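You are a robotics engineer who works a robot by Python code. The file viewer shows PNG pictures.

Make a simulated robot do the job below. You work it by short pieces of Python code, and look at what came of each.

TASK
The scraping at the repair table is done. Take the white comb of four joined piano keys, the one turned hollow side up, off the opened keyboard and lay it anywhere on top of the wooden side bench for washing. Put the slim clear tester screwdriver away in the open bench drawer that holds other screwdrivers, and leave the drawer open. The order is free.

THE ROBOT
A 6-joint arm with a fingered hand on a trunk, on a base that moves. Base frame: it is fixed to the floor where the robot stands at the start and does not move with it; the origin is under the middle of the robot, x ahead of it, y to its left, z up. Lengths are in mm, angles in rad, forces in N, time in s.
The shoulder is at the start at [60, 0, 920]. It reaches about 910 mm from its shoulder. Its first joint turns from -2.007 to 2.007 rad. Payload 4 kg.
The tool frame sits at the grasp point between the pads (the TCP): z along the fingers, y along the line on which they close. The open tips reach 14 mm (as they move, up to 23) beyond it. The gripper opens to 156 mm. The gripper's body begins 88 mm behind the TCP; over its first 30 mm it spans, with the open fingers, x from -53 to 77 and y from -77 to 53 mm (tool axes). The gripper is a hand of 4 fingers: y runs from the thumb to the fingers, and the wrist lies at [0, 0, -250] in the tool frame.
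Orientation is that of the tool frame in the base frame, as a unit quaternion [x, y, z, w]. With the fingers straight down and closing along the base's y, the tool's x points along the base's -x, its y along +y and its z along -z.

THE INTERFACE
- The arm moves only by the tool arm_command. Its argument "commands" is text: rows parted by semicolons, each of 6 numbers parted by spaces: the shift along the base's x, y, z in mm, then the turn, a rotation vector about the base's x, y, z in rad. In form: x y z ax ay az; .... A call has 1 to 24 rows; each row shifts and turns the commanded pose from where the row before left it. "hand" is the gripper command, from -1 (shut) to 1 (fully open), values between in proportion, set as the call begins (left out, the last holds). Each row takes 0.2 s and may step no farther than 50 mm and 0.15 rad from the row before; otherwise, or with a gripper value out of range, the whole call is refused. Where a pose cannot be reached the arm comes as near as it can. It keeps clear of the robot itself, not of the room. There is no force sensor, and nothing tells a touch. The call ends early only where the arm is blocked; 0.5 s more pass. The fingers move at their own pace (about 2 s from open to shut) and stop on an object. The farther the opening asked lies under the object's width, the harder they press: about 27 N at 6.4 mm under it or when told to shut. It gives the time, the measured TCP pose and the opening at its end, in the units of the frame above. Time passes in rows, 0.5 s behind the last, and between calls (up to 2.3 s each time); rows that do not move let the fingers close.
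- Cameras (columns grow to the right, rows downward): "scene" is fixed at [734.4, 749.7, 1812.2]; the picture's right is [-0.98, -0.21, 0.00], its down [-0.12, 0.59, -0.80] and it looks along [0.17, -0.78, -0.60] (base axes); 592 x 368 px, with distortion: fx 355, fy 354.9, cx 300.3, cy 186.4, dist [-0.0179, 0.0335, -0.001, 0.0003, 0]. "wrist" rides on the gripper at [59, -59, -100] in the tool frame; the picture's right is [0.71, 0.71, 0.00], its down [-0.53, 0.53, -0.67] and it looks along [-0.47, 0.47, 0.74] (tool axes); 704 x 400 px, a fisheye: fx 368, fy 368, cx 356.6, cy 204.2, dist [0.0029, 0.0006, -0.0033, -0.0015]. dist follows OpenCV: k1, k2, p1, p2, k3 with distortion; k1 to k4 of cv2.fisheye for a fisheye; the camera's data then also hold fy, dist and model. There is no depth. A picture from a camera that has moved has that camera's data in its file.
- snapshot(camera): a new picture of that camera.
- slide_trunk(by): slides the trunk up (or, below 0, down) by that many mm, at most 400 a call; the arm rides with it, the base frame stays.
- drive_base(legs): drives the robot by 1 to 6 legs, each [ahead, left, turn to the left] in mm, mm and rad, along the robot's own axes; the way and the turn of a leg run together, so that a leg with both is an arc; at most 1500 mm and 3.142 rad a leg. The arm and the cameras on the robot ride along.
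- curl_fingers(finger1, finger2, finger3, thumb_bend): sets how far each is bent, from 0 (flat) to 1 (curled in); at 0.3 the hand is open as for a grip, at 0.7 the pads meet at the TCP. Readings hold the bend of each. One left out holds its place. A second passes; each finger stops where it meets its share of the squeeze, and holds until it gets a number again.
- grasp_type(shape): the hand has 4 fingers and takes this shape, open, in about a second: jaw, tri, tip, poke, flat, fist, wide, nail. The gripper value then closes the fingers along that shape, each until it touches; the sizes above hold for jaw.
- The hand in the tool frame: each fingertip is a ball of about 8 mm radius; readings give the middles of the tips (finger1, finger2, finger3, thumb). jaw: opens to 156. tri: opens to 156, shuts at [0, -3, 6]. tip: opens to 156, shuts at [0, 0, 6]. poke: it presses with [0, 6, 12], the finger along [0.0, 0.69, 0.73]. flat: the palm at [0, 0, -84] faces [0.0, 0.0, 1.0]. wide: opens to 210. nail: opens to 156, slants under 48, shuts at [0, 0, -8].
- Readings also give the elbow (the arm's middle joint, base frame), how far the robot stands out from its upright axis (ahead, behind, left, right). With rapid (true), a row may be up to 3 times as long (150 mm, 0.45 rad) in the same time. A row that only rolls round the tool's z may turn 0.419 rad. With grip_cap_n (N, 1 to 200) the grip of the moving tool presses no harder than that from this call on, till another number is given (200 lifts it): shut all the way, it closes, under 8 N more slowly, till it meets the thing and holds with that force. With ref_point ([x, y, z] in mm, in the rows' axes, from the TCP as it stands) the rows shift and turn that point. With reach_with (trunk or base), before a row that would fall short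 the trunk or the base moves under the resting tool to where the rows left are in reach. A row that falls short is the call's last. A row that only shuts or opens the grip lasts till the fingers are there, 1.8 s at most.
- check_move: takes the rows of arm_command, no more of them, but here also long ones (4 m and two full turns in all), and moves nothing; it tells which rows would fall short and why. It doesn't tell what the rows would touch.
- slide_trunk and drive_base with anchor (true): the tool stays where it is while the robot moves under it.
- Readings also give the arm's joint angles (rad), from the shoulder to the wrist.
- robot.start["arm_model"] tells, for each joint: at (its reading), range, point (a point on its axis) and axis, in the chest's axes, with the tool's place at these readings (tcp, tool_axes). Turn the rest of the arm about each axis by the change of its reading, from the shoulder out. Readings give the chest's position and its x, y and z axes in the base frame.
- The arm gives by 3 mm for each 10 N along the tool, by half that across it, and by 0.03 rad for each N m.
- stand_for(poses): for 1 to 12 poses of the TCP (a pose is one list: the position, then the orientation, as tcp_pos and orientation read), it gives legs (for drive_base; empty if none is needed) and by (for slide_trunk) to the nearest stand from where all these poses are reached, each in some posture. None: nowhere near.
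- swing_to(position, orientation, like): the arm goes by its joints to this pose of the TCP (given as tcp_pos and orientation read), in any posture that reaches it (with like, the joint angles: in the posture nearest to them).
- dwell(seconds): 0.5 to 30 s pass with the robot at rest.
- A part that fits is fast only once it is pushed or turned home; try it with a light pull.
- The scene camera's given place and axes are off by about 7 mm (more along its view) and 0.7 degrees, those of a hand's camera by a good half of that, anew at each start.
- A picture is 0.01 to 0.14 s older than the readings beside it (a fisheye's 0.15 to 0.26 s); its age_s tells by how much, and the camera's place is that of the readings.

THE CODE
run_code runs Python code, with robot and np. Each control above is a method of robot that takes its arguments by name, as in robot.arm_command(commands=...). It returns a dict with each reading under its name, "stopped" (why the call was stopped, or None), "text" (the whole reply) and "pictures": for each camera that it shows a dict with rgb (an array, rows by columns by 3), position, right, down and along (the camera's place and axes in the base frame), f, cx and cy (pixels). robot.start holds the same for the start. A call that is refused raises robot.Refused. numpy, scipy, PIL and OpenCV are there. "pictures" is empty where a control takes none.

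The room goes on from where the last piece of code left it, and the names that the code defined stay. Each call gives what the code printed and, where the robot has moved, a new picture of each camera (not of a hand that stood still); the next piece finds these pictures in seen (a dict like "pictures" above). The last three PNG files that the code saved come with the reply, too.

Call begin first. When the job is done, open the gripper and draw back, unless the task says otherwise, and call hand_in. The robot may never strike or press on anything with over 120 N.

Request:
begin()

```text
The code runs in /workdir/runs/start0.
t: 0.0
tcp_pos: [388.2, -78.1, 1015.8]
orientation: [0.0, 1.0, 0.0, 0.0]
gripper_width: 155.9
shape: jaw
bend: [0.3, 0.3, 0.3, 0.3]
fingertips: [[86.2, -0.4, 5.6], [0.8, 85.8, 6.3], [-85.0, 0.1, 6.0], [-0.4, -86.2, 5.8]]
joint angles: [0.234, -0.159, 0.0, 1.735, 0.0, 1.566, -1.805]
elbow: [48.6, 3.6, 1230.9]
trunk travel left (down, up): [-475.0, 515.0]
robot x, y, heading: [-1.9, -0.0, -0.001]
stands out: [483.0, 325.0, 372.0, 372.0]
chest position: [1.0, 0.1, 919.8]
chest axes: [[1.0, 0.0, 0.0], [0.0, 1.0, 0.0], [0.0, 0.0, 1.0]]
at 0 s; pictures: scene, wrist
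```

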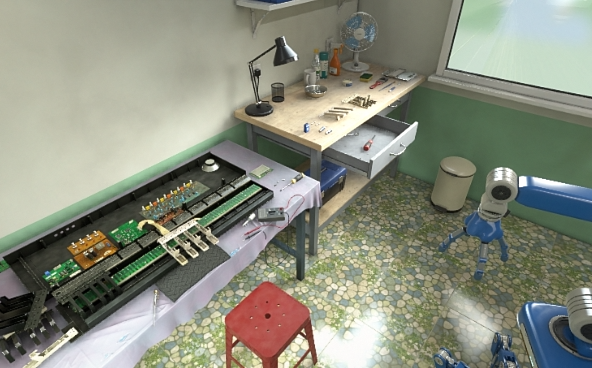

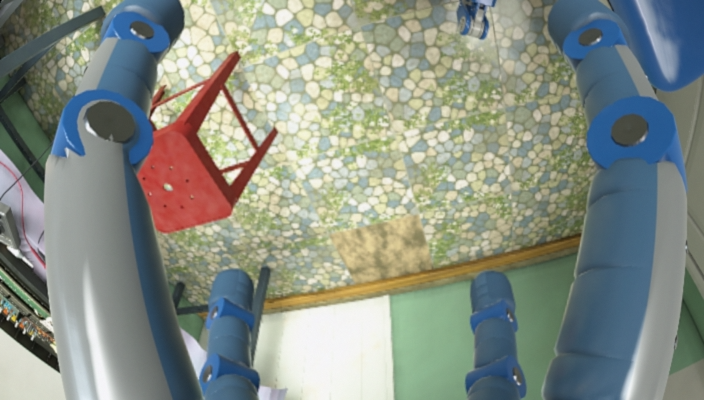

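```python
import numpy as np, cv2
from PIL import Image
s=robot.start
for k,v in s.items():
    if k!='pictures': print(k,':',v)
for c,p in s['pictures'].items():
    print(c,{k:(v if k!='rgb' else v.shape) for k,v in p.items()})
im=s['pictures']['scene']['rgb']
Image.fromarray(im).resize((592*3,368*3),Image.LANCZOS).save('scene0.png')
Image.fromarray(im[130:368,0:340]).resize((340*5,238*5),Image.LANCZOS).save('scene0a.png')
Image.fromarray(im[0:220,220:480]).resize((260*5,220*5),Image.LANCZOS).save('scene0b.png')
```

```text
stopped : None
text : t: 0.0
tcp_pos: [388.2, -78.1, 1015.8]
orientation: [0.0, 1.0, 0.0, 0.0]
gripper_width: 155.9
shape: jaw
bend: [0.3, 0.3, 0.3, 0.3]
fingertips: [[86.2, -0.4, 5.6], [0.8, 85.8, 6.3], [-85.0, 0.1, 6.0], [-0.4, -86.2, 5.8]]
joint angles: [0.234, -0.159, 0.0, 1.735, 0.0, 1.566, -1.805]
elbow: [48.6, 3.6, 1230.9]
trunk travel left (down, up): [-475.0, 515.0]
robot x, y, heading: [-1.9, -0.0, -0.001]
stands out: [483.0, 325.0, 372.0, 372.0]
chest position: [1.0, 0.1, 919.8]
chest axes: [[1.0, 0.0, 0.0], [0.0, 1.0, 0.0], [0.0, 0.0, 1.0]]
t : 0.0
tcp_pos : [388.2, -78.1, 1015.8]
orientation : [0.0, 1.0, 0.0, 0.0]
gripper_width : 155.9
shape : jaw
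bend : [0.3, 0.3, 0.3, 0.3]
fingertips : [[86.2, -0.4, 5.6], [0.8, 85.8, 6.3], [-85.0, 0.1, 6.0], [-0.4, -86.2, 5.8]]
joint angles : [0.234, -0.159, 0.0, 1.735, 0.0, 1.566, -1.805]
elbow : [48.6, 3.6, 1230.9]
trunk travel left (down, up) : [-475.0, 515.0]
robot x, y, heading : [-1.9, -0.0, -0.001]
stands out : [483.0, 325.0, 372.0, 372.0]
chest position : [1.0, 0.1, 919.8]
chest axes : [[1.0, 0.0, 0.0], [0.0, 1.0, 0.0], [0.0, 0.0, 1.0]]
arm_model : {'at': [0.23353, -0.15848, 0.0, 1.73468, -0.00017, 1.56521, -1.80432], 'range': [[-1.95477, 1.95477], [-0.31416, 2.70526], [0.0, 0.0], [0.03491, 2.56563], [-2.86234, 2.86234], [-2.00713, 2.00713], [-3.00197, 3.00197]], 'point': [[60.0, 0.0, -100.0], [60.0, 0.0, 0.0], [45.7, 3.4, 91.9], [47.5, 3.0, 312.1], [156.6, -23.0, 348.0], [388.0, -78.0, 346.6], [388.0, -78.0, 276.6]], 'axis': [[0.0, 0.0, -1.0], [0.2314, 0.9729, 0.0], [0.0, 0.0, 0.0], [0.2314, 0.9729, 0.0], [0.9728, -0.2314, -0.0056], [0.2314, 0.9729, -0.0001], [0.0, -0.0001, -1.0]], 'slides': [False, False, False, False, False, False, False], 'tcp': [388.0, -78.0, 96.3], 'tool_axes': [[-1.0, 0.0, 0.0], [0.0, 1.0, -0.0001], [0.0, -0.0001, -1.0]]}
scene {'position': array([ 734.4,  749.7, 1812.2]), 'right': array([-0.9784, -0.2069,  0.    ]), 'down': array([-0.1239,  0.586 , -0.8008]), 'along': array([ 0.1656, -0.7834, -0.599 ]), 'f': 355.0, 'cx': 300.3, 'cy': 186.4, 'fy': 354.9, 'dist': array([-0.0179,  0.0335, -0.001 ,  0.0003,  0.    ]), 'model': 'radial', 'age_s': 0.029, 'rgb': (368, 592, 3)}
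wrist {'position': array([ 329.8, -137.2, 1116. ]), 'right': array([-0.7078,  0.7064, -0.0009]), 'down': array([0.5249, 0.5268, 0.6686]), 'along': array([ 0.4728,  0.4728, -0.7437]), 'f': 368.0, 'cx': 356.6, 'cy': 204.2, 'fy': 368.0, 'dist': array([ 0.0029,  0.0006, -0.0033, -0.0015]), 'model': 'fisheye', 'age_s': 0.207, 'rgb': (400, 704, 3)}
at 0 s; pictures: scene0.png, scene0a.png, scene0b.png
```

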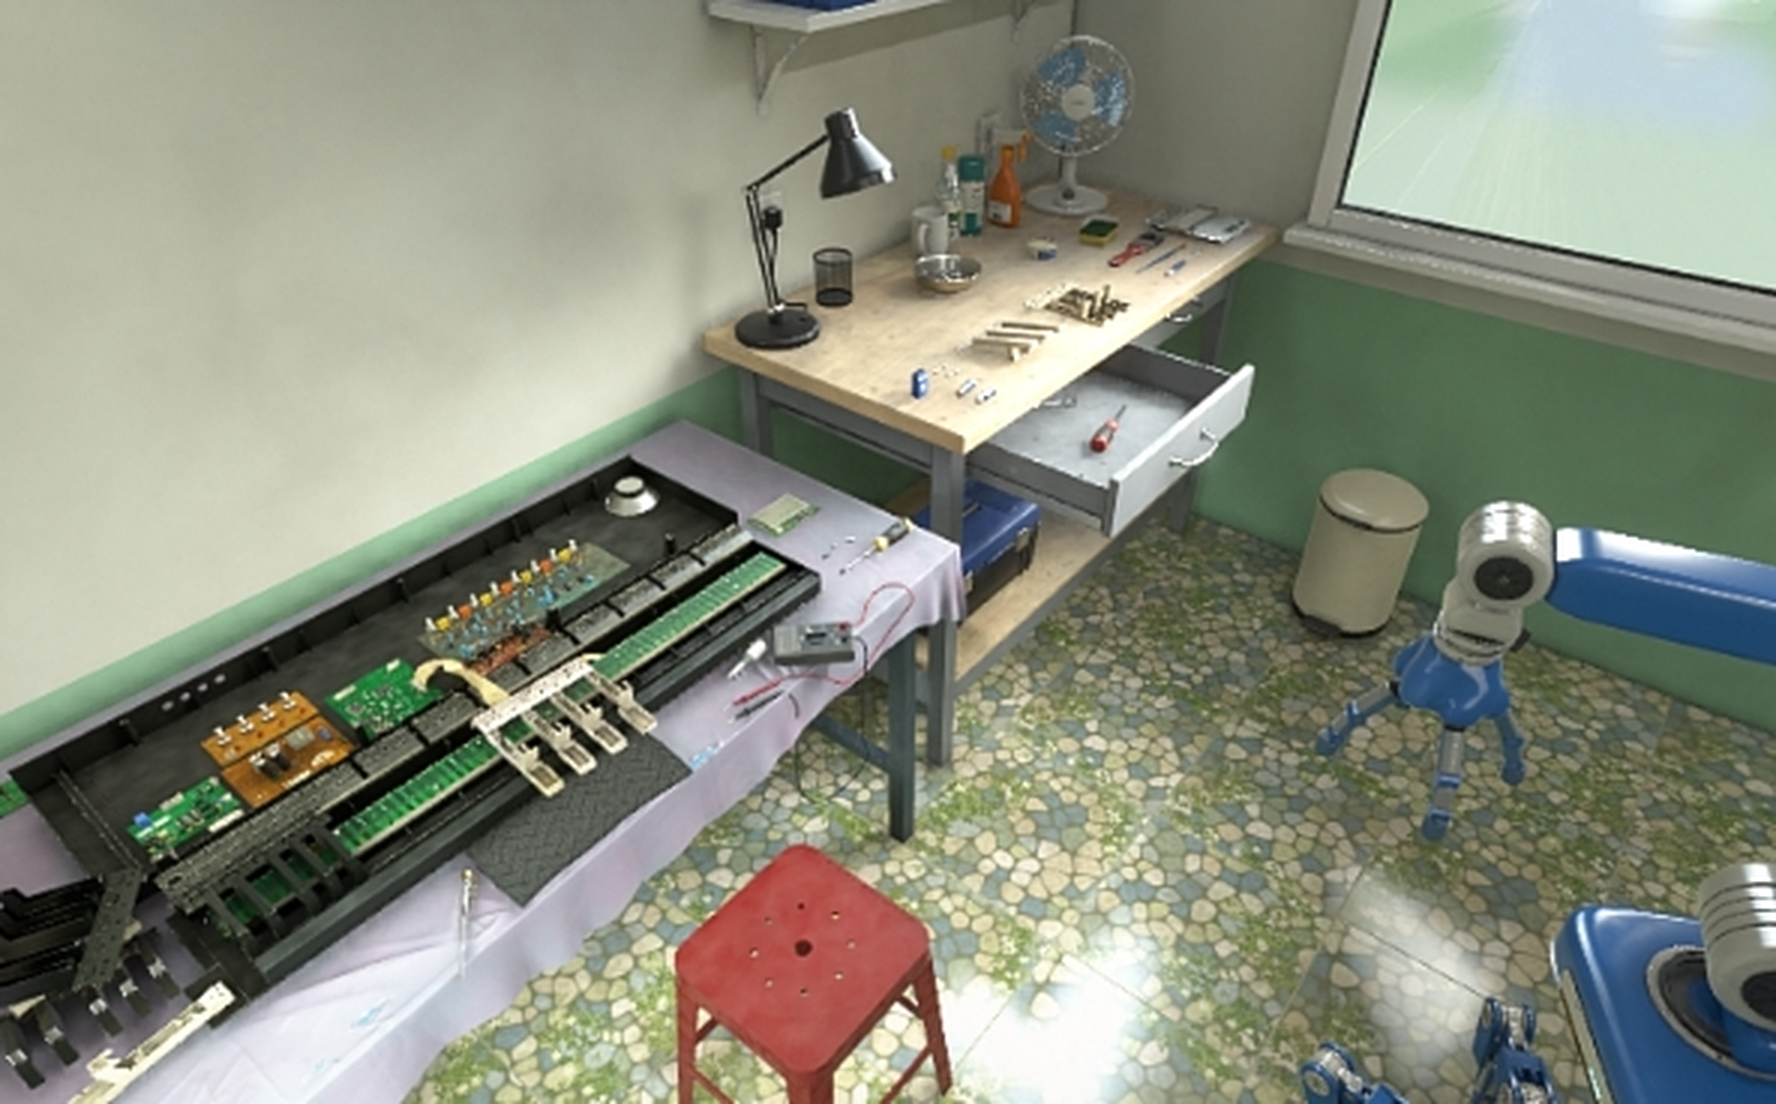

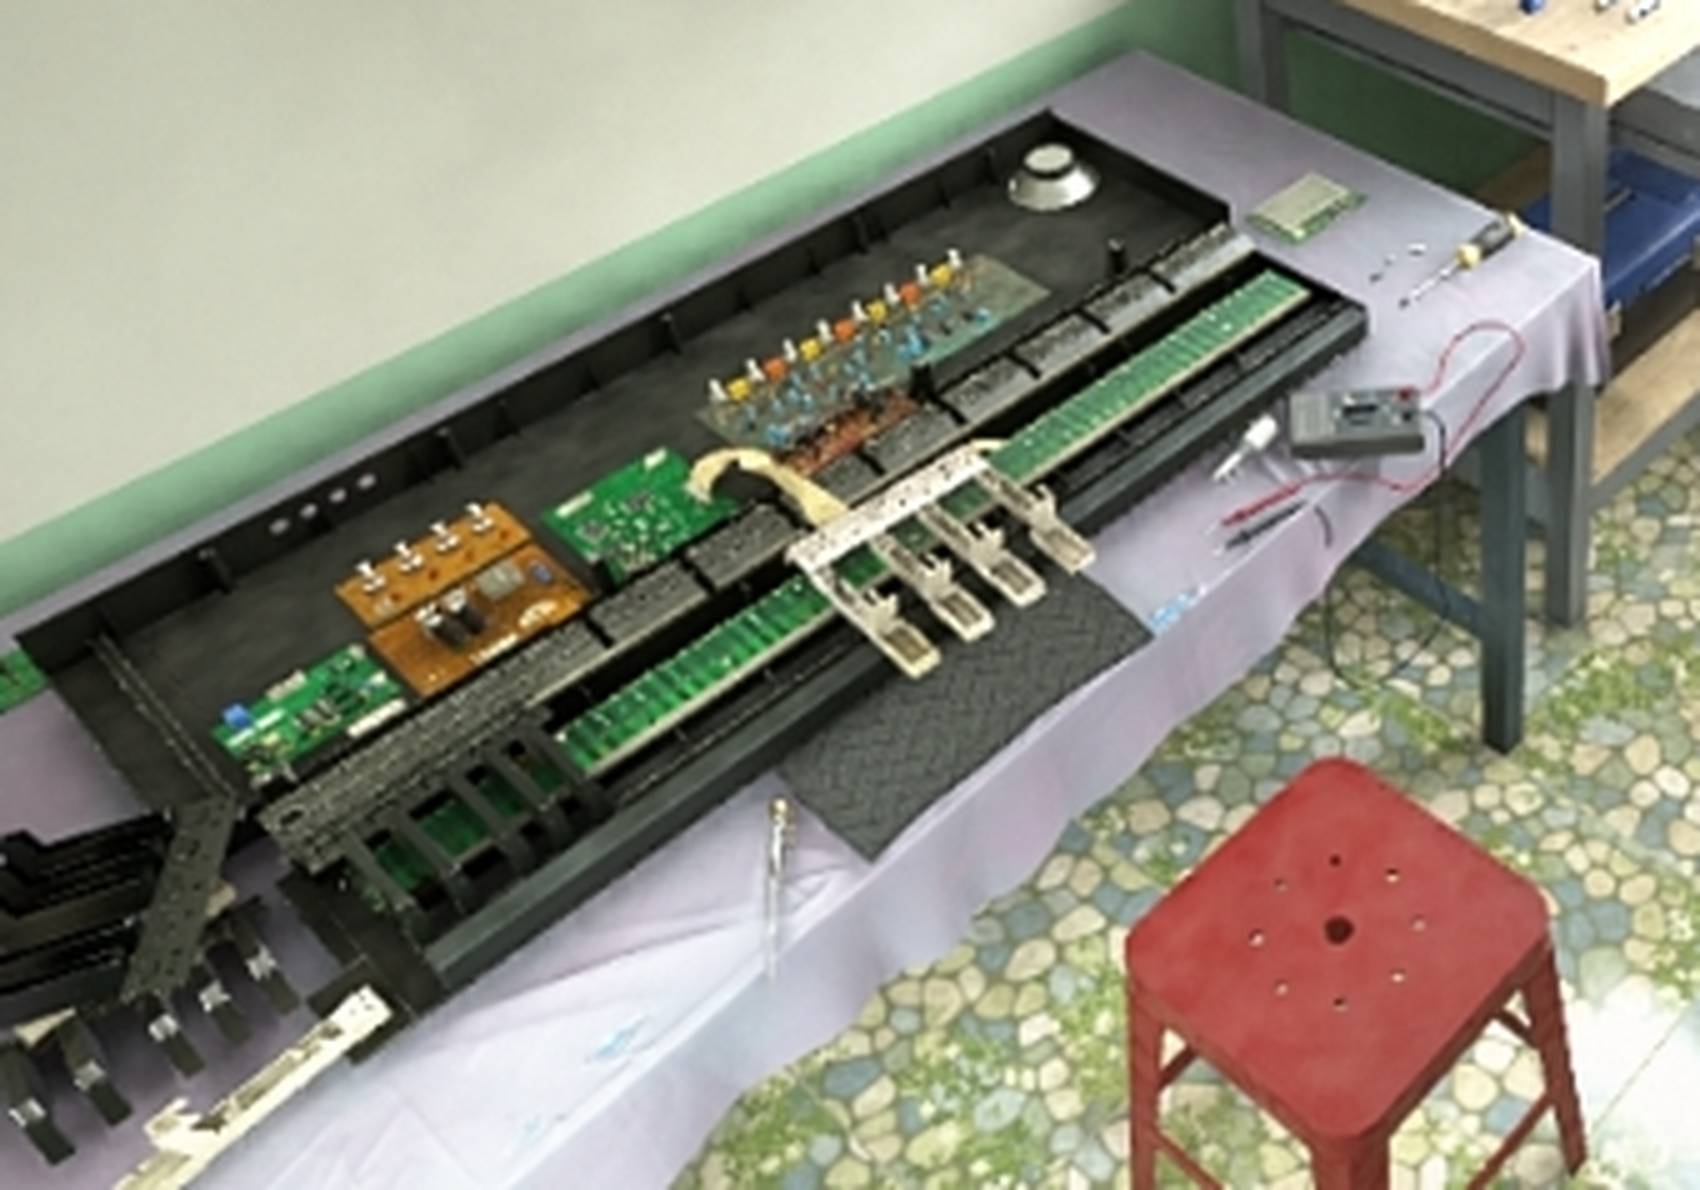

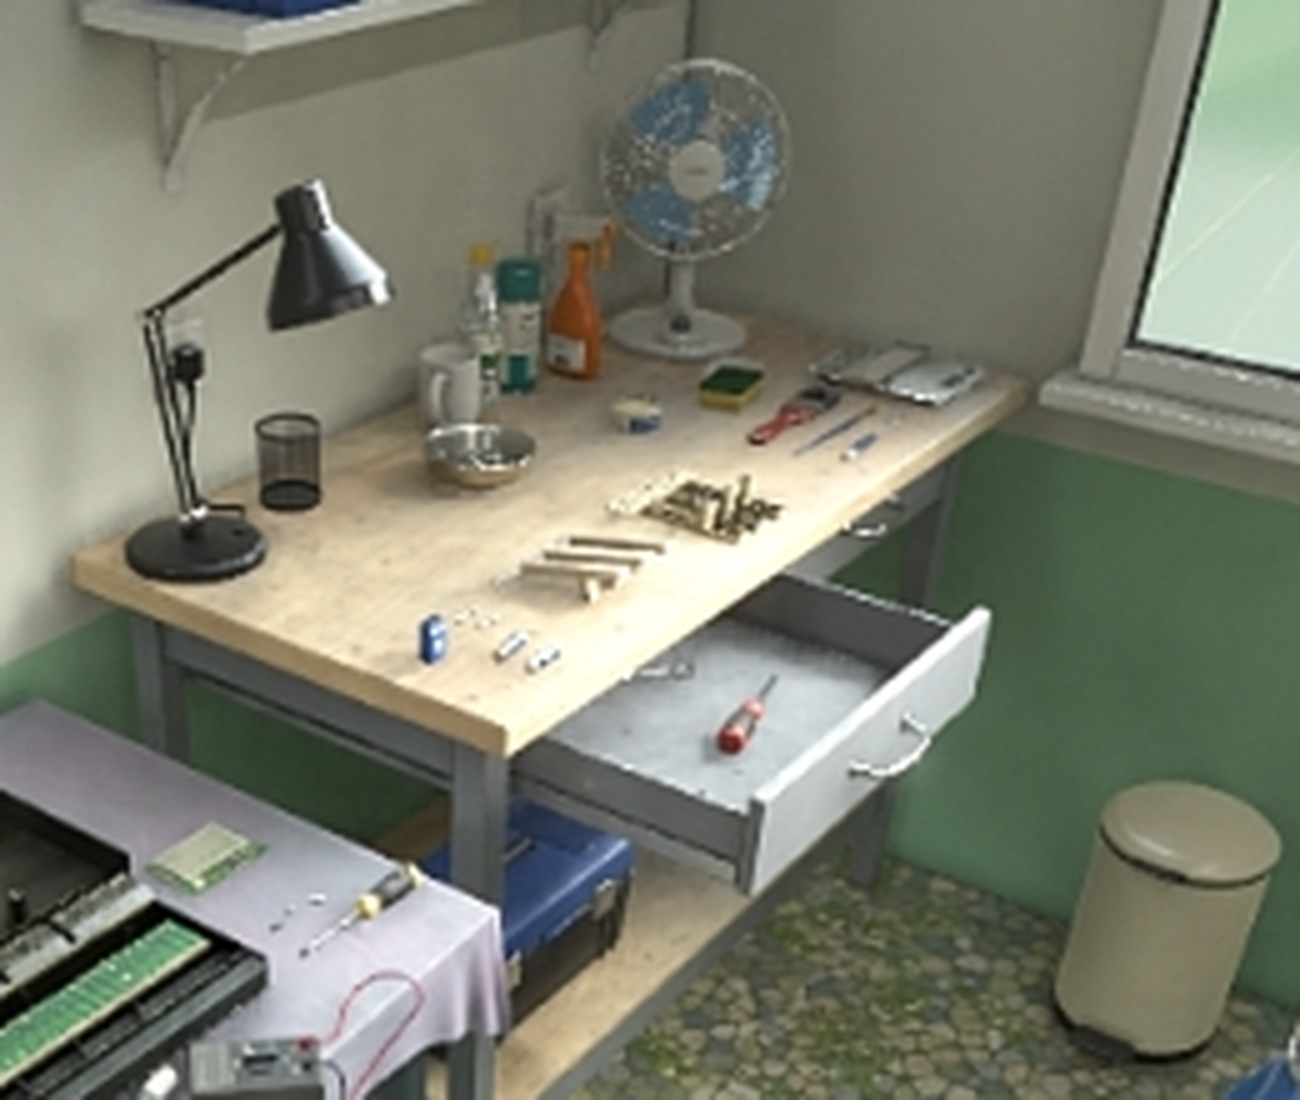

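```python
from scipy.spatial.transform import Rotation as Rot
def ray(p,u,v):
    K=np.array([[p['f'],0,p['cx']],[0,p.get('fy',p['f']),p['cy']],[0,0,1.]])
    pt=np.array([[[u,v]]],float)
    if p['model']=='fisheye':
        xd=(u-p['cx'])/p['f']; yd=(v-p['cy'])/p['fy']; td=np.hypot(xd,yd); k=p['dist']; t=td
        for i in range(20): t=td/(1+k[0]*t**2+k[1]*t**4+k[2]*t**6+k[3]*t**8)
        d=np.array([xd/td*np.sin(t),yd/td*np.sin(t),np.cos(t)]) if td>1e-9 else np.array([0,0,1.])
    else:
        x,y=cv2.undistortPoints(pt,K,np.array(p['dist']))[0,0]; d=np.array([x,y,1.])
    w=d[0]*np.array(p['right'])+d[1]*np.array(p['down'])+d[2]*np.array(p['along'])
    return np.array(p['position'],float),w/np.linalg.norm(w)
def onz(p,u,v,z):
    o,d=ray(p,u,v); return o+d*(z-o[2])/d[2]
def proj(p,P):
    P=np.atleast_2d(np.array(P,float))-p['position']
    x=P@p['right'];y=P@p['down'];z=P@p['along']
    k=p['dist']
    if p['model']=='fisheye':
        r=np.hypot(x,y);t=np.arctan2(r,z);td=t*(1+k[0]*t**2+k[1]*t**4+k[2]*t**6+k[3]*t**8)
        s=td/np.maximum(r,1e-9); a,b=x*s,y*s
    else:
        x=x/z;y=y/z;r2=x*x+y*y;g=1+k[0]*r2+k[1]*r2**2+k[4]*r2**3
        a=x*g+2*k[2]*x*y+k[3]*(r2+2*x*x); b=y*g+k[2]*(r2+2*y*y)+2*k[3]*x*y
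    return np.stack([p['cx']+p['f']*a,p['cy']+p['fy']*b],-1)
def tri(obs):
    A=np.zeros((3,3));b=np.zeros(3);rs=[ray(*o) for o in obs]
    for o,d in rs:
        M=np.eye(3)-np.outer(d,d);A+=M;b+=M@o
    X=np.linalg.solve(A,b)
    return X,[round(float(np.linalg.norm(np.cross(X-o,d))),1) for o,d in rs]
np.set_printoptions(precision=1,suppress=True)
S0=s['pictures']['scene'];W0=s['pictures']['wrist']
def q3(u,v): return (u+.5)/3-.5,(v+.5)/3-.5
for n,(u,v) in dict(tableleg=(902,838),benchleg=(940,765),benchleg2=(1180,530),stoolleg=(946,1093),bin=(1340,632)).items():
    print(n,onz(S0,*q3(u,v),0))
for z in (700,750,800,850,900):
    print(z)
    for n,(u,v) in dict(tcorner=(958,545),tback=(683,420),tedge=(525,905),bcorner=(965,437),bback=(705,335),bfar=(1277,230),comb=(560,720),sd=(466,900)).items():
        print('  ',n,onz(S0,*q3(u,v),z))
for z in (430,460,500):
    print([onz(S0,*q3(u,v),z) for u,v in [(803,947),(800,845),(930,935),(805,1070),(677,960)]])
print(tri([(S0,*q3(803,947)),(W0,168,187)]))
```

```text
tableleg [1032.9 -663.2    0. ]
benchleg [ 991.1 -881.4    0. ]
benchleg2 [  462.2 -1935.8     0. ]
stoolleg [ 848.  -150.9    0. ]
bin [   51.9 -1550.      0. ]
700
   tcorner [ 953.7 -769.6  700. ]
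   tback [ 1598.  -1093.8   700. ]
   tedge [1346.2   77.5  700. ]
   bcorner [ 1002.3 -1146.9   700. ]
   bback [ 1699.9 -1500.7   700. ]
   bfar [  286.9 -2545.3   700. ]
   comb [1448.2 -221.9  700. ]
   sd [1420.4   86.   700. ]
750
   tcorner [ 943.8 -701.3  750. ]
   tback [ 1559.2 -1011.    750. ]
   tedge [1318.7  107.7  750. ]
   bcorner [  990.3 -1061.6   750. ]
   bback [ 1656.5 -1399.6   750. ]
   bfar [  307.1 -2397.2   750. ]
   comb [1416.1 -178.2  750. ]
   sd [1389.6  115.8  750. ]
800
   tcorner [ 933.9 -633.   800. ]
   tback [1520.4 -928.1  800. ]
   tedge [1291.2  137.9  800. ]
   bcorner [ 978.2 -976.4  800. ]
   bback [ 1613.1 -1298.4   800. ]
   bfar [  327.2 -2249.    800. ]
   comb [1384.  -134.5  800. ]
   sd [1358.7  145.6  800. ]
850
   tcorner [ 924.1 -564.7  850. ]
   tback [1481.5 -845.2  850. ]
   tedge [1263.7  168.1  850. ]
   bcorner [ 966.2 -891.1  850. ]
   bback [ 1569.7 -1197.2   850. ]
   bfar [  347.3 -2100.9   850. ]
   comb [1351.9  -90.9  850. ]
   sd [1327.9  175.5  850. ]
900
   tcorner [ 914.2 -496.4  900. ]
   tback [1442.7 -762.3  900. ]
   tedge [1236.2  198.4  900. ]
   bcorner [ 954.1 -805.8  900. ]
   bback [ 1526.3 -1096.1   900. ]
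   bfar [  367.4 -1952.8   900. ]
   comb [1319.8  -47.2  900. ]
   sd [1297.   205.3  900. ]
[array([1062.7, -104.6,  430. ]), array([1118.6, -280.5,  430. ]), array([ 884.9, -162.7,  430. ]), array([1008.9,   71.5,  430. ]), array([1235. ,  -46.3,  430. ])]
[array([1055.6,  -86.1,  460. ]), array([1110.3, -258.2,  460. ]), array([ 881.7, -142.9,  460. ]), array([1003. ,   86.2,  460. ]), array([1224.1,  -29. ,  460. ])]
[array([1046.1,  -61.3,  500. ]), array([1099.2, -228.4,  500. ]), array([ 877.3, -116.5,  500. ]), array([995. , 105.8, 500. ]), array([1209.6,   -6. ,  500. ])]
(array([1059.2,  -95.6,  444.3]), [0.2, 0.2])
at 0 s; pictures: none, as the robot has not moved
```

```python
import pickle
state={'r':s}
def upd(r):
    state['r']=r
    if r.get('stopped'): print('STOPPED',r['stopped'])
    return r
def pose():
    r=state['r']; return np.array(r['tcp_pos'],float),Rot.from_quat(r['orientation'])
def show(r=None):
    r=r or state['r']
    print({k:r[k] for k in ('t','tcp_pos','orientation','gripper_width','joint angles','robot x, y, heading','trunk travel left (down, up)','elbow','stands out') if k in r})
def rows_to(P,Rt=None,step=40,rstep=0.12,frm=None):
    p0,R0=frm or pose()
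    d=np.array(P,float)-p0
    rv=np.zeros(3) if Rt is None else (Rt*R0.inv()).as_rotvec()
    n=int(max(1,np.ceil(np.linalg.norm(d)/step),np.ceil(np.linalg.norm(rv)/rstep)))
    return [np.r_[d/n,rv/n]]*n
def fmt(rows): return '; '.join(' '.join('%.4f'%x for x in r) for r in rows)
def send(rows,**kw):
    for i in range(0,len(rows),24):
        r=upd(robot.arm_command(commands=fmt(rows[i:i+24]),**kw))
        if r['stopped']: break
    return r
def snap(c='wrist'):
    r=robot.snapshot(camera=c); return r['pictures'][c]
def save(p,name,sc=2,box=None):
    im=p['rgb']
    if box: im=im[box[1]:box[3],box[0]:box[2]]
    Image.fromarray(im).resize((int(im.shape[1]*sc),int(im.shape[0]*sc)),Image.LANCZOS).save(name)
sur=[]
for i in range(4):
    r=send([np.array([0,0,0,0,0,-0.26])]*4)
    robot.dwell(seconds=0.5)
    sur.append(snap())
show()
print(r['text'])
im=np.vstack([np.hstack([sur[0]['rgb'],sur[1]['rgb']]),np.hstack([sur[2]['rgb'],sur[3]['rgb']])])
Image.fromarray(im).save('sur.png')
```

```text
{'t': 6.5, 'tcp_pos': [388.2, -78.4, 1016.1], 'orientation': [0.872, -0.49, -0.002, -0.002], 'gripper_width': 155.9, 'joint angles': [0.237, -0.157, 0.0, 1.733, 0.003, 1.567, 2.354], 'robot x, y, heading': [-1.9, -0.0, -0.001], 'trunk travel left (down, up)': [-475.0, 515.0], 'elbow': [51.2, 2.2, 1230.9], 'stands out': [498.0, 325.0, 372.0, 372.0]}
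t: 6.5
tcp_pos: [388.2, -78.4, 1016.1]
orientation: [0.872, -0.49, -0.002, -0.002]
gripper_width: 155.9
shape: jaw
bend: [0.3, 0.3, 0.3, 0.3]
fingertips: [[86.2, -0.4, 5.6], [0.8, 85.8, 6.3], [-85.0, 0.1, 6.0], [-0.4, -86.2, 5.8]]
joint angles: [0.237, -0.157, 0.0, 1.733, 0.003, 1.567, 2.354]
elbow: [51.2, 2.2, 1230.9]
joints allow a turn about the tool's z of: [0.524, -5.236]
trunk travel left (down, up): [-475.0, 515.0]
robot x, y, heading: [-1.9, -0.0, -0.001]
stands out: [498.0, 325.0, 372.0, 372.0]
chest position: [1.1, 0.1, 919.8]
chest axes: [[1.0, 0.0, -0.0001], [0.0, 1.0, 0.0], [0.0001, 0.0, 1.0]]
at 7 s; pictures: scene, wrist, sur.png
```

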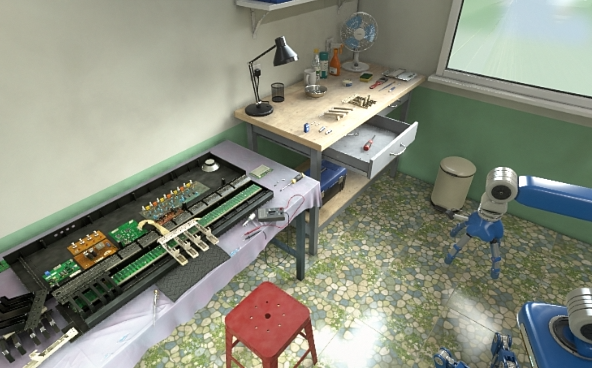

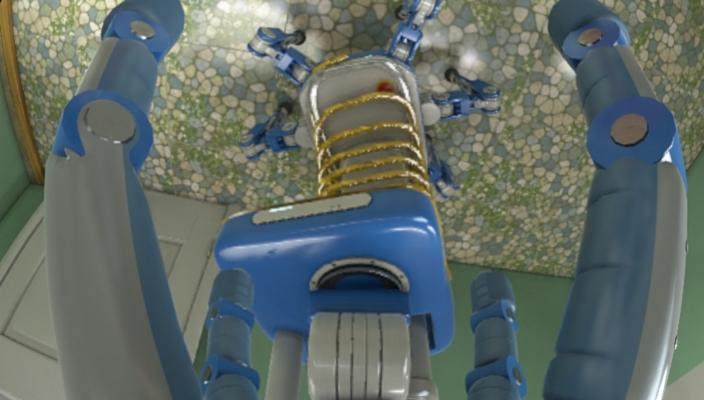

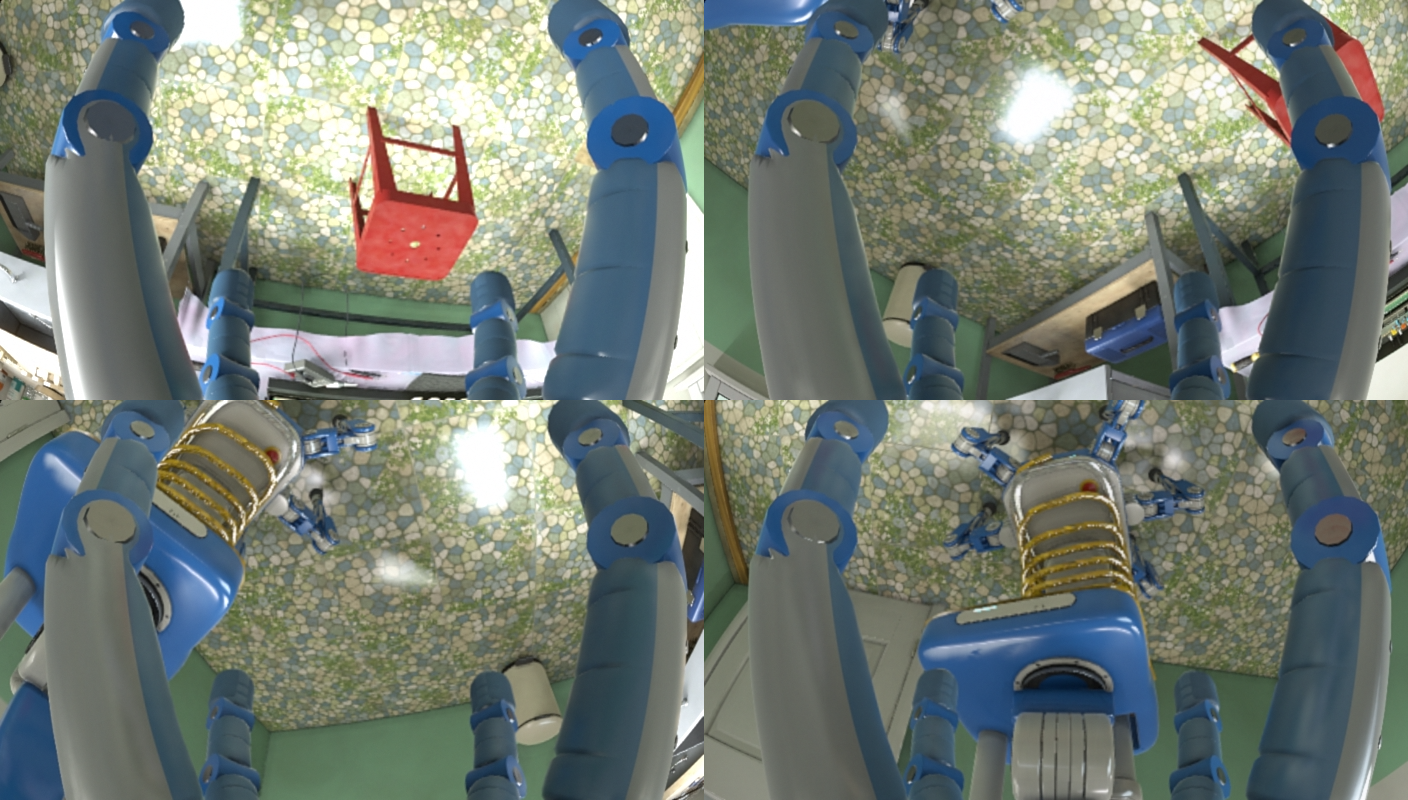

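```python
TH=-0.471
nv=np.array([np.cos(TH),np.sin(TH),0]);tv=np.array([-np.sin(TH),np.cos(TH),0]);zv=np.array([0,0,1.])
def rm(P): P=np.array(P,float); return np.array([P@nv,P@tv,P[2]])
def bs(n,t,z): return n*nv+t*tv+z*zv
print('stool feet',[rm(onz(sur[0],u,v,0)) for u,v in [(371,108),(456,126),(352,182),(432,195)]])
print('stool feet W0',[rm(onz(W0,u,v,0)) for u,v in [(236,53),(275,128),(163,88)]])
print('table legs',[rm(onz(sur[0],u,v,0)) for u,v in [(254,179),(555,230),(204,182)]], rm(onz(W0,265,268,0)),rm(onz(W0,180,284,0)))
print('left wall',[rm(onz(W0,u,v,0)) for u,v in [(270,298),(400,277),(580,236)]])
print('mat',[rm(onz(W0,u,v,0)) for u,v in [(332,232),(417,213),(430,268),(355,283)]])
print('back wall',[rm(onz(sur[3],u,v,0)) for u,v in [(45,185),(220,205),(480,265),(570,278)]])
print('right wall',[rm(onz(sur[2],u,v,0)) for u,v in [(268,331),(470,298),(520,262)]])
print('drawer',[rm(onz(S0,*q3(u,v),z)) for z in (780,800) for u,v in [(1115,483),(1250,366)]])
print('robot',rm([0,0,0]))
# top-down orthophoto
def ortho(p,z,n0,n1,t0,t1,res=1.0,grid=50):
    ns=np.arange(n1,n0,-res);ts=np.arange(t1,t0,-res)
    T,N=np.meshgrid(ts,ns)
    P=N[...,None]*nv+T[...,None]*tv+z*zv
    uv=proj(p,P.reshape(-1,3)).reshape(N.shape+(2,)).astype(np.float32)
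    im=cv2.remap(p['rgb'],uv[...,0],uv[...,1],cv2.INTER_CUBIC)
    im=np.ascontiguousarray(im)
    if grid:
        for n in np.arange(np.ceil(n0/grid)*grid,n1,grid):
            y=int(round((n1-n)/res)); cv2.line(im,(0,y),(12,y),(255,255,0),1); cv2.putText(im,'%d'%n,(14,y+4),0,0.4,(255,255,0),1)
            for t in np.arange(np.ceil(t0/grid)*grid,t1,grid):
                x=int(round((t1-t)/res)); cv2.drawMarker(im,(x,y),(255,0,255),cv2.MARKER_CROSS,5,1)
        for t in np.arange(np.ceil(t0/grid)*grid,t1,grid):
            x=int(round((t1-t)/res)); cv2.line(im,(x,0),(x,12),(255,255,0),1); cv2.putText(im,'%d'%t,(x-12,24),0,0.4,(255,255,0),1)
    return im
Image.fromarray(ortho(S0,750,900,1900,-300,1200,1.0,100)).save('o1.png')
Image.fromarray(ortho(S0,860,800,2000,-1900,-200,1.2,100)).save('o2.png')
```

```text
stool feet [array([846.1, 253.5,   0. ]), array([843.8, 563.3,   0. ]), array([1172.9,  255.7,    0. ]), array([1168.9,  584.9,    0. ])]
stool feet W0 [array([832.8, 244.9,   0. ]), array([829. , 548.9,   0. ]), array([1146.5,  246.9,    0. ])]
table legs [array([1237. , -126.6,    0. ]), array([1243.4, 1276. ,    0. ]), array([1294.7, -340.3,    0. ])] [1236.1 1249.6    0. ] [1819.7 1255.5    0. ]
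left wall [array([1343.5, 1502.8,    0. ]), array([ 610.1, 1521.1,    0. ]), array([-355.6, 1542.2,    0. ])]
mat [array([ 819.8, 1104.5,    0. ]), array([ 440.1, 1107. ,    0. ]), array([ 451. , 1498.9,    0. ]), array([ 842.4, 1497.9,    0. ])]
back wall [array([-772.4, 1482.8,    0. ]), array([-660.6,  459.5,    0. ]), array([-766.3, -813. ,    0. ]), array([ -779.1, -1463.3,     0. ])]
right wall [array([ -756.9, -1669.2,     0. ]), array([  521.9, -1644.8,     0. ]), array([  807.6, -1403.4,     0. ])]
drawer [array([1029. , -491.8,  780. ]), array([ 1037.1, -1081.1,   780. ]), array([1015.2, -462.9,  800. ]), array([ 1023.1, -1040.7,   800. ])]
robot [0. 0. 0.]
at 7 s; pictures: o1.png, o2.png
```

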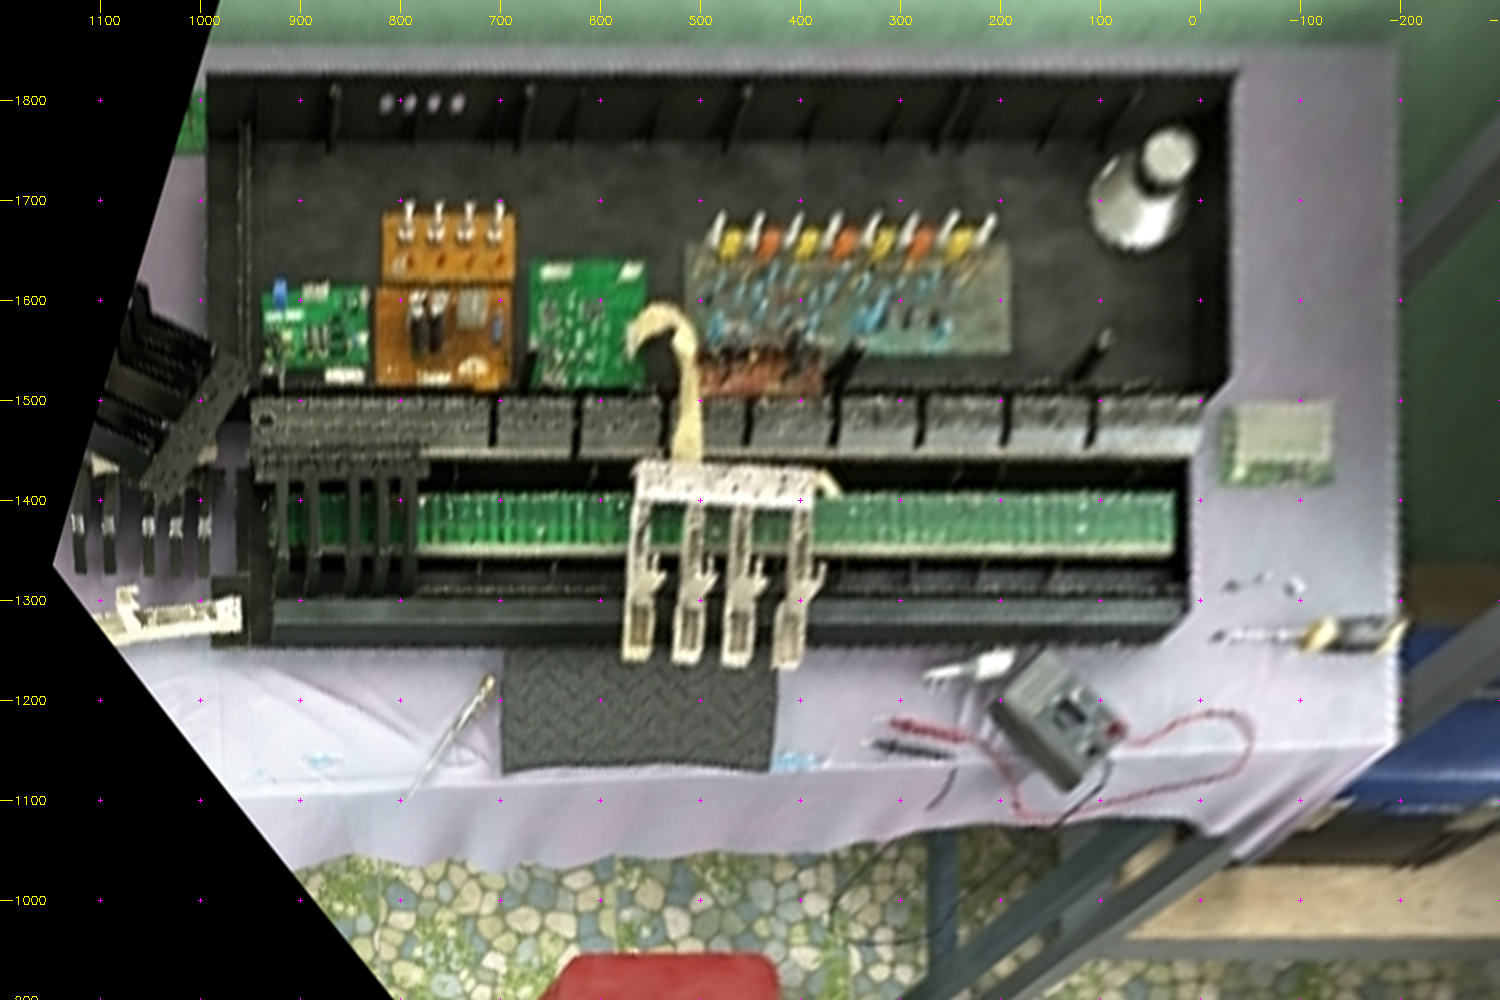

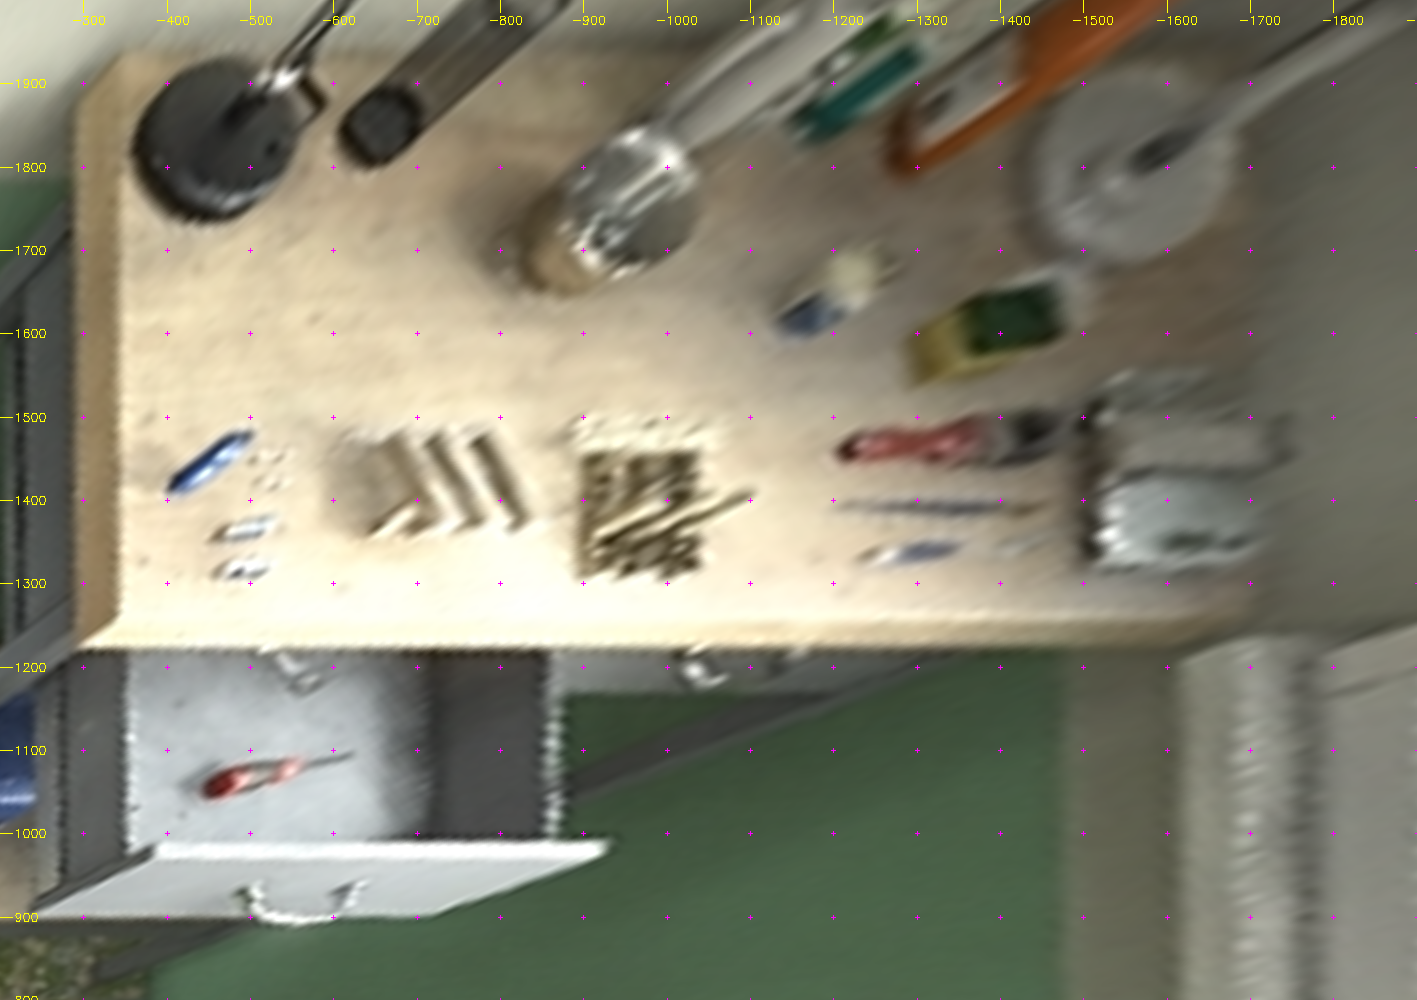

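```python
r=send([np.array([0,0,0,0,0,0.26])]*12)
upd(robot.slide_trunk(by=150))
def rpose():
    x,y,h=state['r']['robot x, y, heading']; return np.array([x,y,0.]),h
def drive_to(n,t,hroom=None,turn_first=True,**kw):
    p,h=rpose(); d=bs(n,t,0)-p; legs=[]
    h2=h if hroom is None else TH+np.radians(hroom)
    hh=h2 if turn_first else h
    tr=[float(d[0]*np.cos(hh)+d[1]*np.sin(hh)),float(-d[0]*np.sin(hh)+d[1]*np.cos(hh)),0.]
    tn=[0.,0.,float(h2-h)]
    if turn_first and abs(h2-h)>0.005: legs.append(tn)
    if np.hypot(tr[0],tr[1])>2: legs.append(tr)
    if not turn_first and abs(h2-h)>0.005: legs.append(tn)
    r=upd(robot.drive_base(legs=legs,**kw))
    p,h=rpose(); print('base room',rm(p),np.degrees(h-TH))
    return r
r=drive_to(400,950,-30,turn_first=False)
show()
```

```text
base room [423.7 955.2   0. ] -29.450030669724313
{'t': 29.2, 'tcp_pos': [955.7, 292.8, 1166.7], 'orientation': [0.848, 0.53, 0.001, 0.0], 'gripper_width': 155.9, 'joint angles': [0.232, -0.161, 0.0, 1.735, 0.002, 1.566, -0.763], 'robot x, y, heading': [811.0, 658.9, -0.985], 'trunk travel left (down, up)': [-625.0, 365.0], 'elbow': [832.2, 623.0, 1379.7], 'stands out': [474.0, 340.0, 372.0, 369.0]}
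at 29 s; pictures: scene, wrist
```

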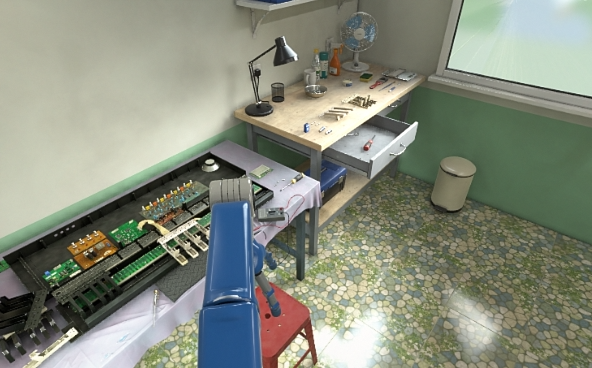

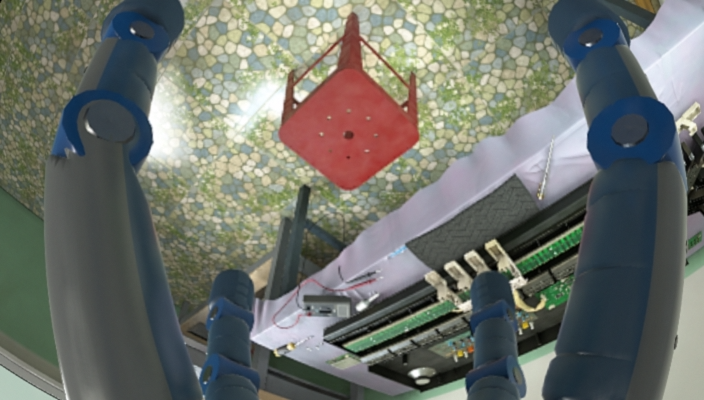

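```python
W1=seen['wrist'];S1=seen['scene']
print('stool feet',[rm(onz(W1,u,v,0)) for u,v in [(352,14),(291,71),(412,72)]])
X,e=tri([(S0,*q3(803,947)),(W1,348,135)]);print('stool',rm(X),e)
X,e=tri([(S0,*q3(525,905)),(W1,515,174)]);print('mat corner',rm(X),e)
X,e=tri([(S0,*q3(692,769)),(W1,405,244)]);print('mat corner',rm(X),e)
X,e=tri([(S0,*q3(468,873)),(W1,540,197)]);print('sd cap',rm(X),e)
r=send([np.array([0,0,0,0,0,0.25])]*4)
robot.dwell(seconds=0.5);W2=snap()
save(W2,'w2.png');save(W1,'w1.png',4,(380,100,620,330))
```

```text
stool feet [array([848.6, 549.2,   0. ]), array([843.8, 243.2,   0. ]), array([1153.9,  556.5,    0. ])]
stool [1081.9  308.7  252.7] [1.7, 1.7]
mat corner [1095.4  704.3  797.1] [5.0, 5.0]
mat corner [1074.9  471.3  825.6] [1.4, 1.4]
sd cap [1189.1  717.2  788.8] [4.9, 4.9]
at 31 s; pictures: scene, wrist, w2.png, w1.png
```

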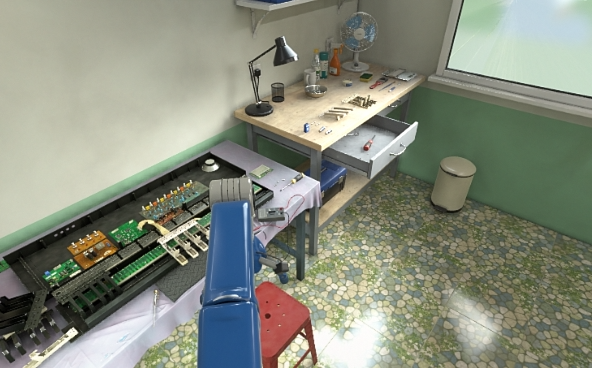

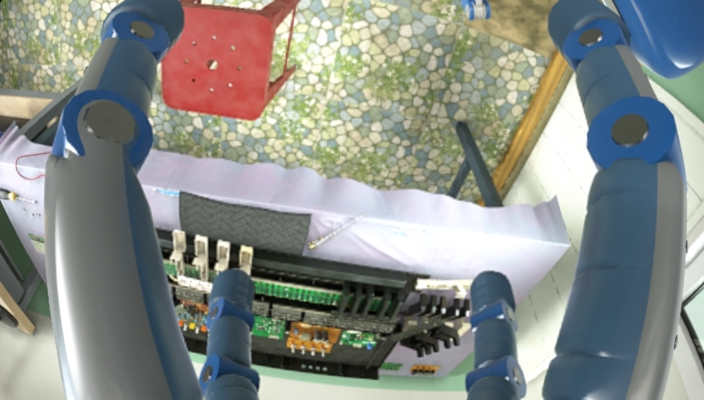

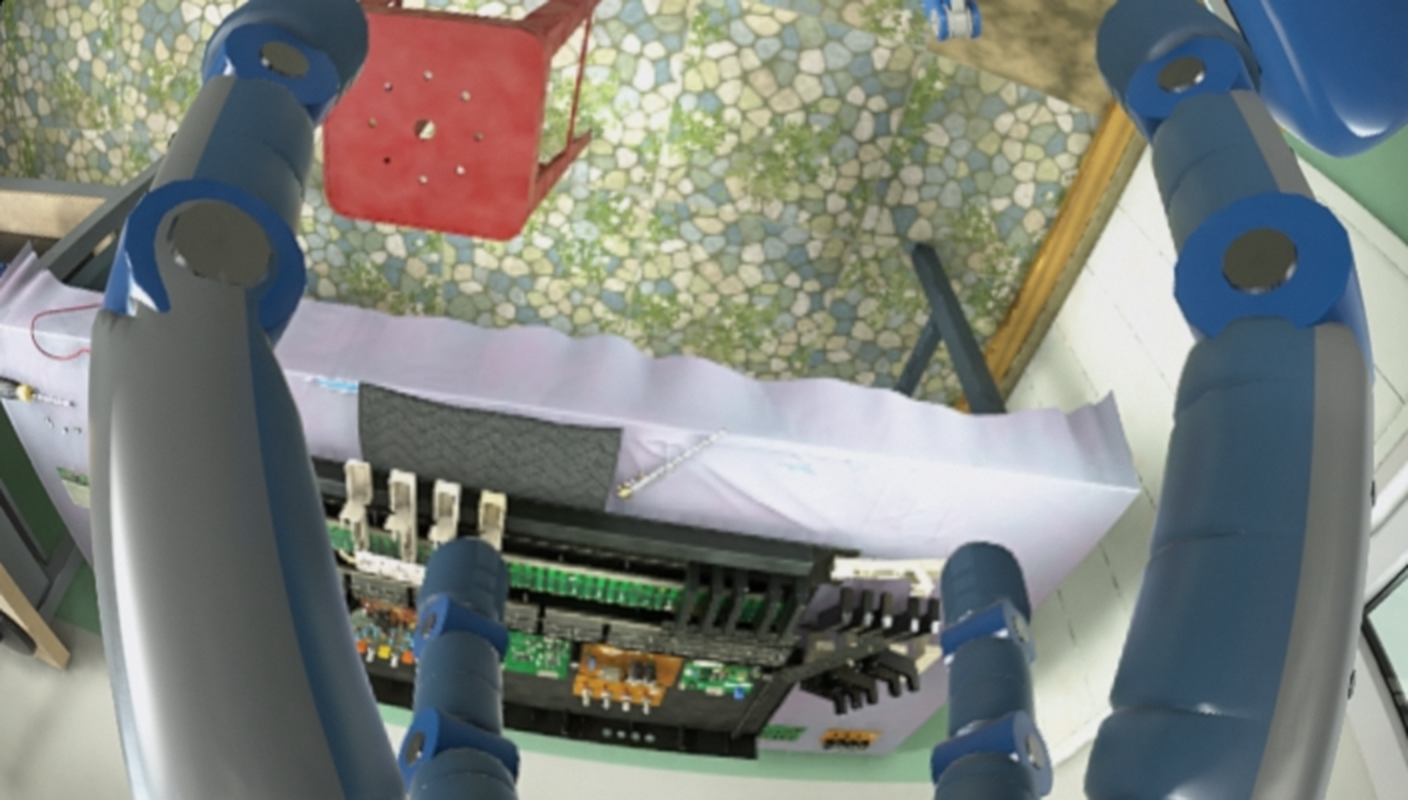

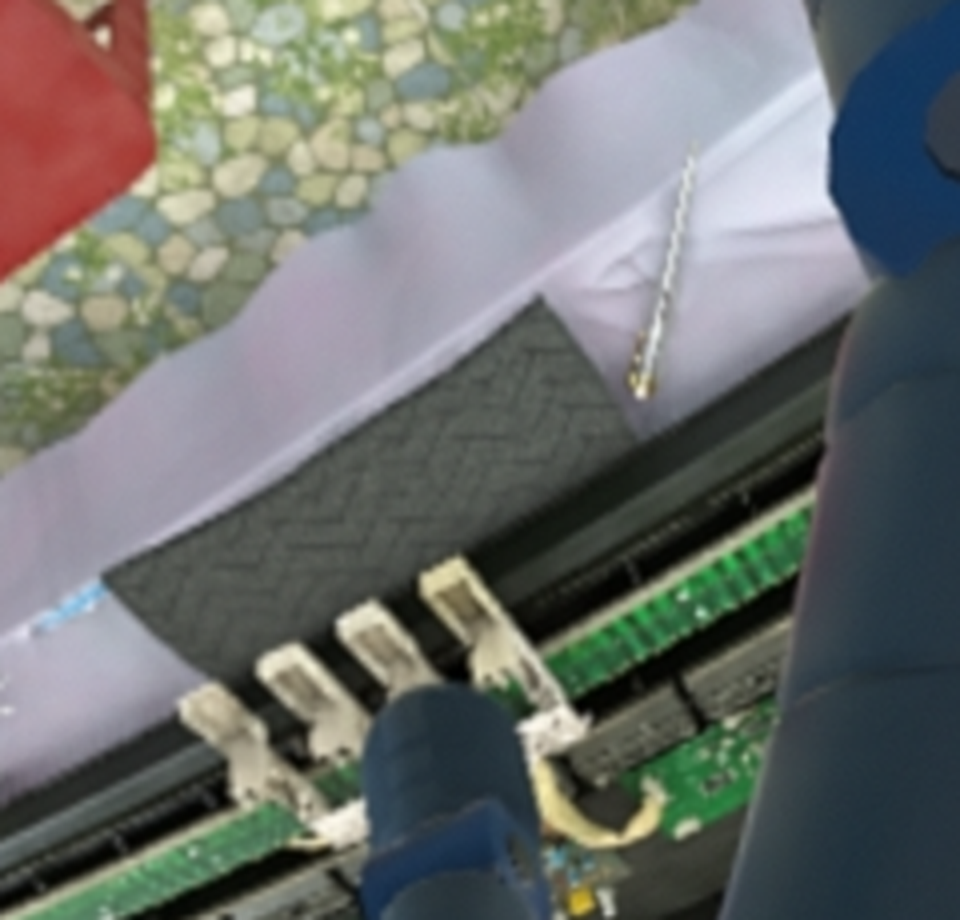

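```python
r=drive_to(800,965)
show(); print(r['text'])
```

```text
base room [785.2 962.2   0. ] -29.450030669724313
{'t': 36.3, 'tcp_pos': [1287.6, 133.6, 1166.6], 'orientation': [0.493, 0.87, 0.002, 0.001], 'gripper_width': 155.9, 'joint angles': [0.236, -0.157, 0.0, 1.73, 0.003, 1.569, -1.761], 'robot x, y, heading': [1136.3, 501.1, -0.985], 'trunk travel left (down, up)': [-625.0, 365.0], 'elbow': [1165.4, 463.2, 1382.5], 'stands out': [484.0, 323.0, 372.0, 372.0]}
t: 36.3
tcp_pos: [1287.6, 133.6, 1166.6]
orientation: [0.493, 0.87, 0.002, 0.001]
gripper_width: 155.9
shape: jaw
bend: [0.3, 0.3, 0.3, 0.3]
fingertips: [[86.2, -0.4, 5.6], [0.8, 85.8, 6.3], [-85.0, 0.1, 6.0], [-0.4, -86.2, 5.8]]
joint angles: [0.236, -0.157, 0.0, 1.73, 0.003, 1.569, -1.761]
elbow: [1165.4, 463.2, 1382.5]
trunk travel left (down, up): [-625.0, 365.0]
robot x, y, heading: [1136.3, 501.1, -0.985]
stands out: [484.0, 323.0, 372.0, 372.0]
chest position: [1138.7, 500.9, 1070.1]
chest axes: [[0.5505, -0.8348, -0.0001], [0.8348, 0.5505, 0.0], [0.0, -0.0001, 1.0]]
at 36 s; pictures: scene, wrist
```

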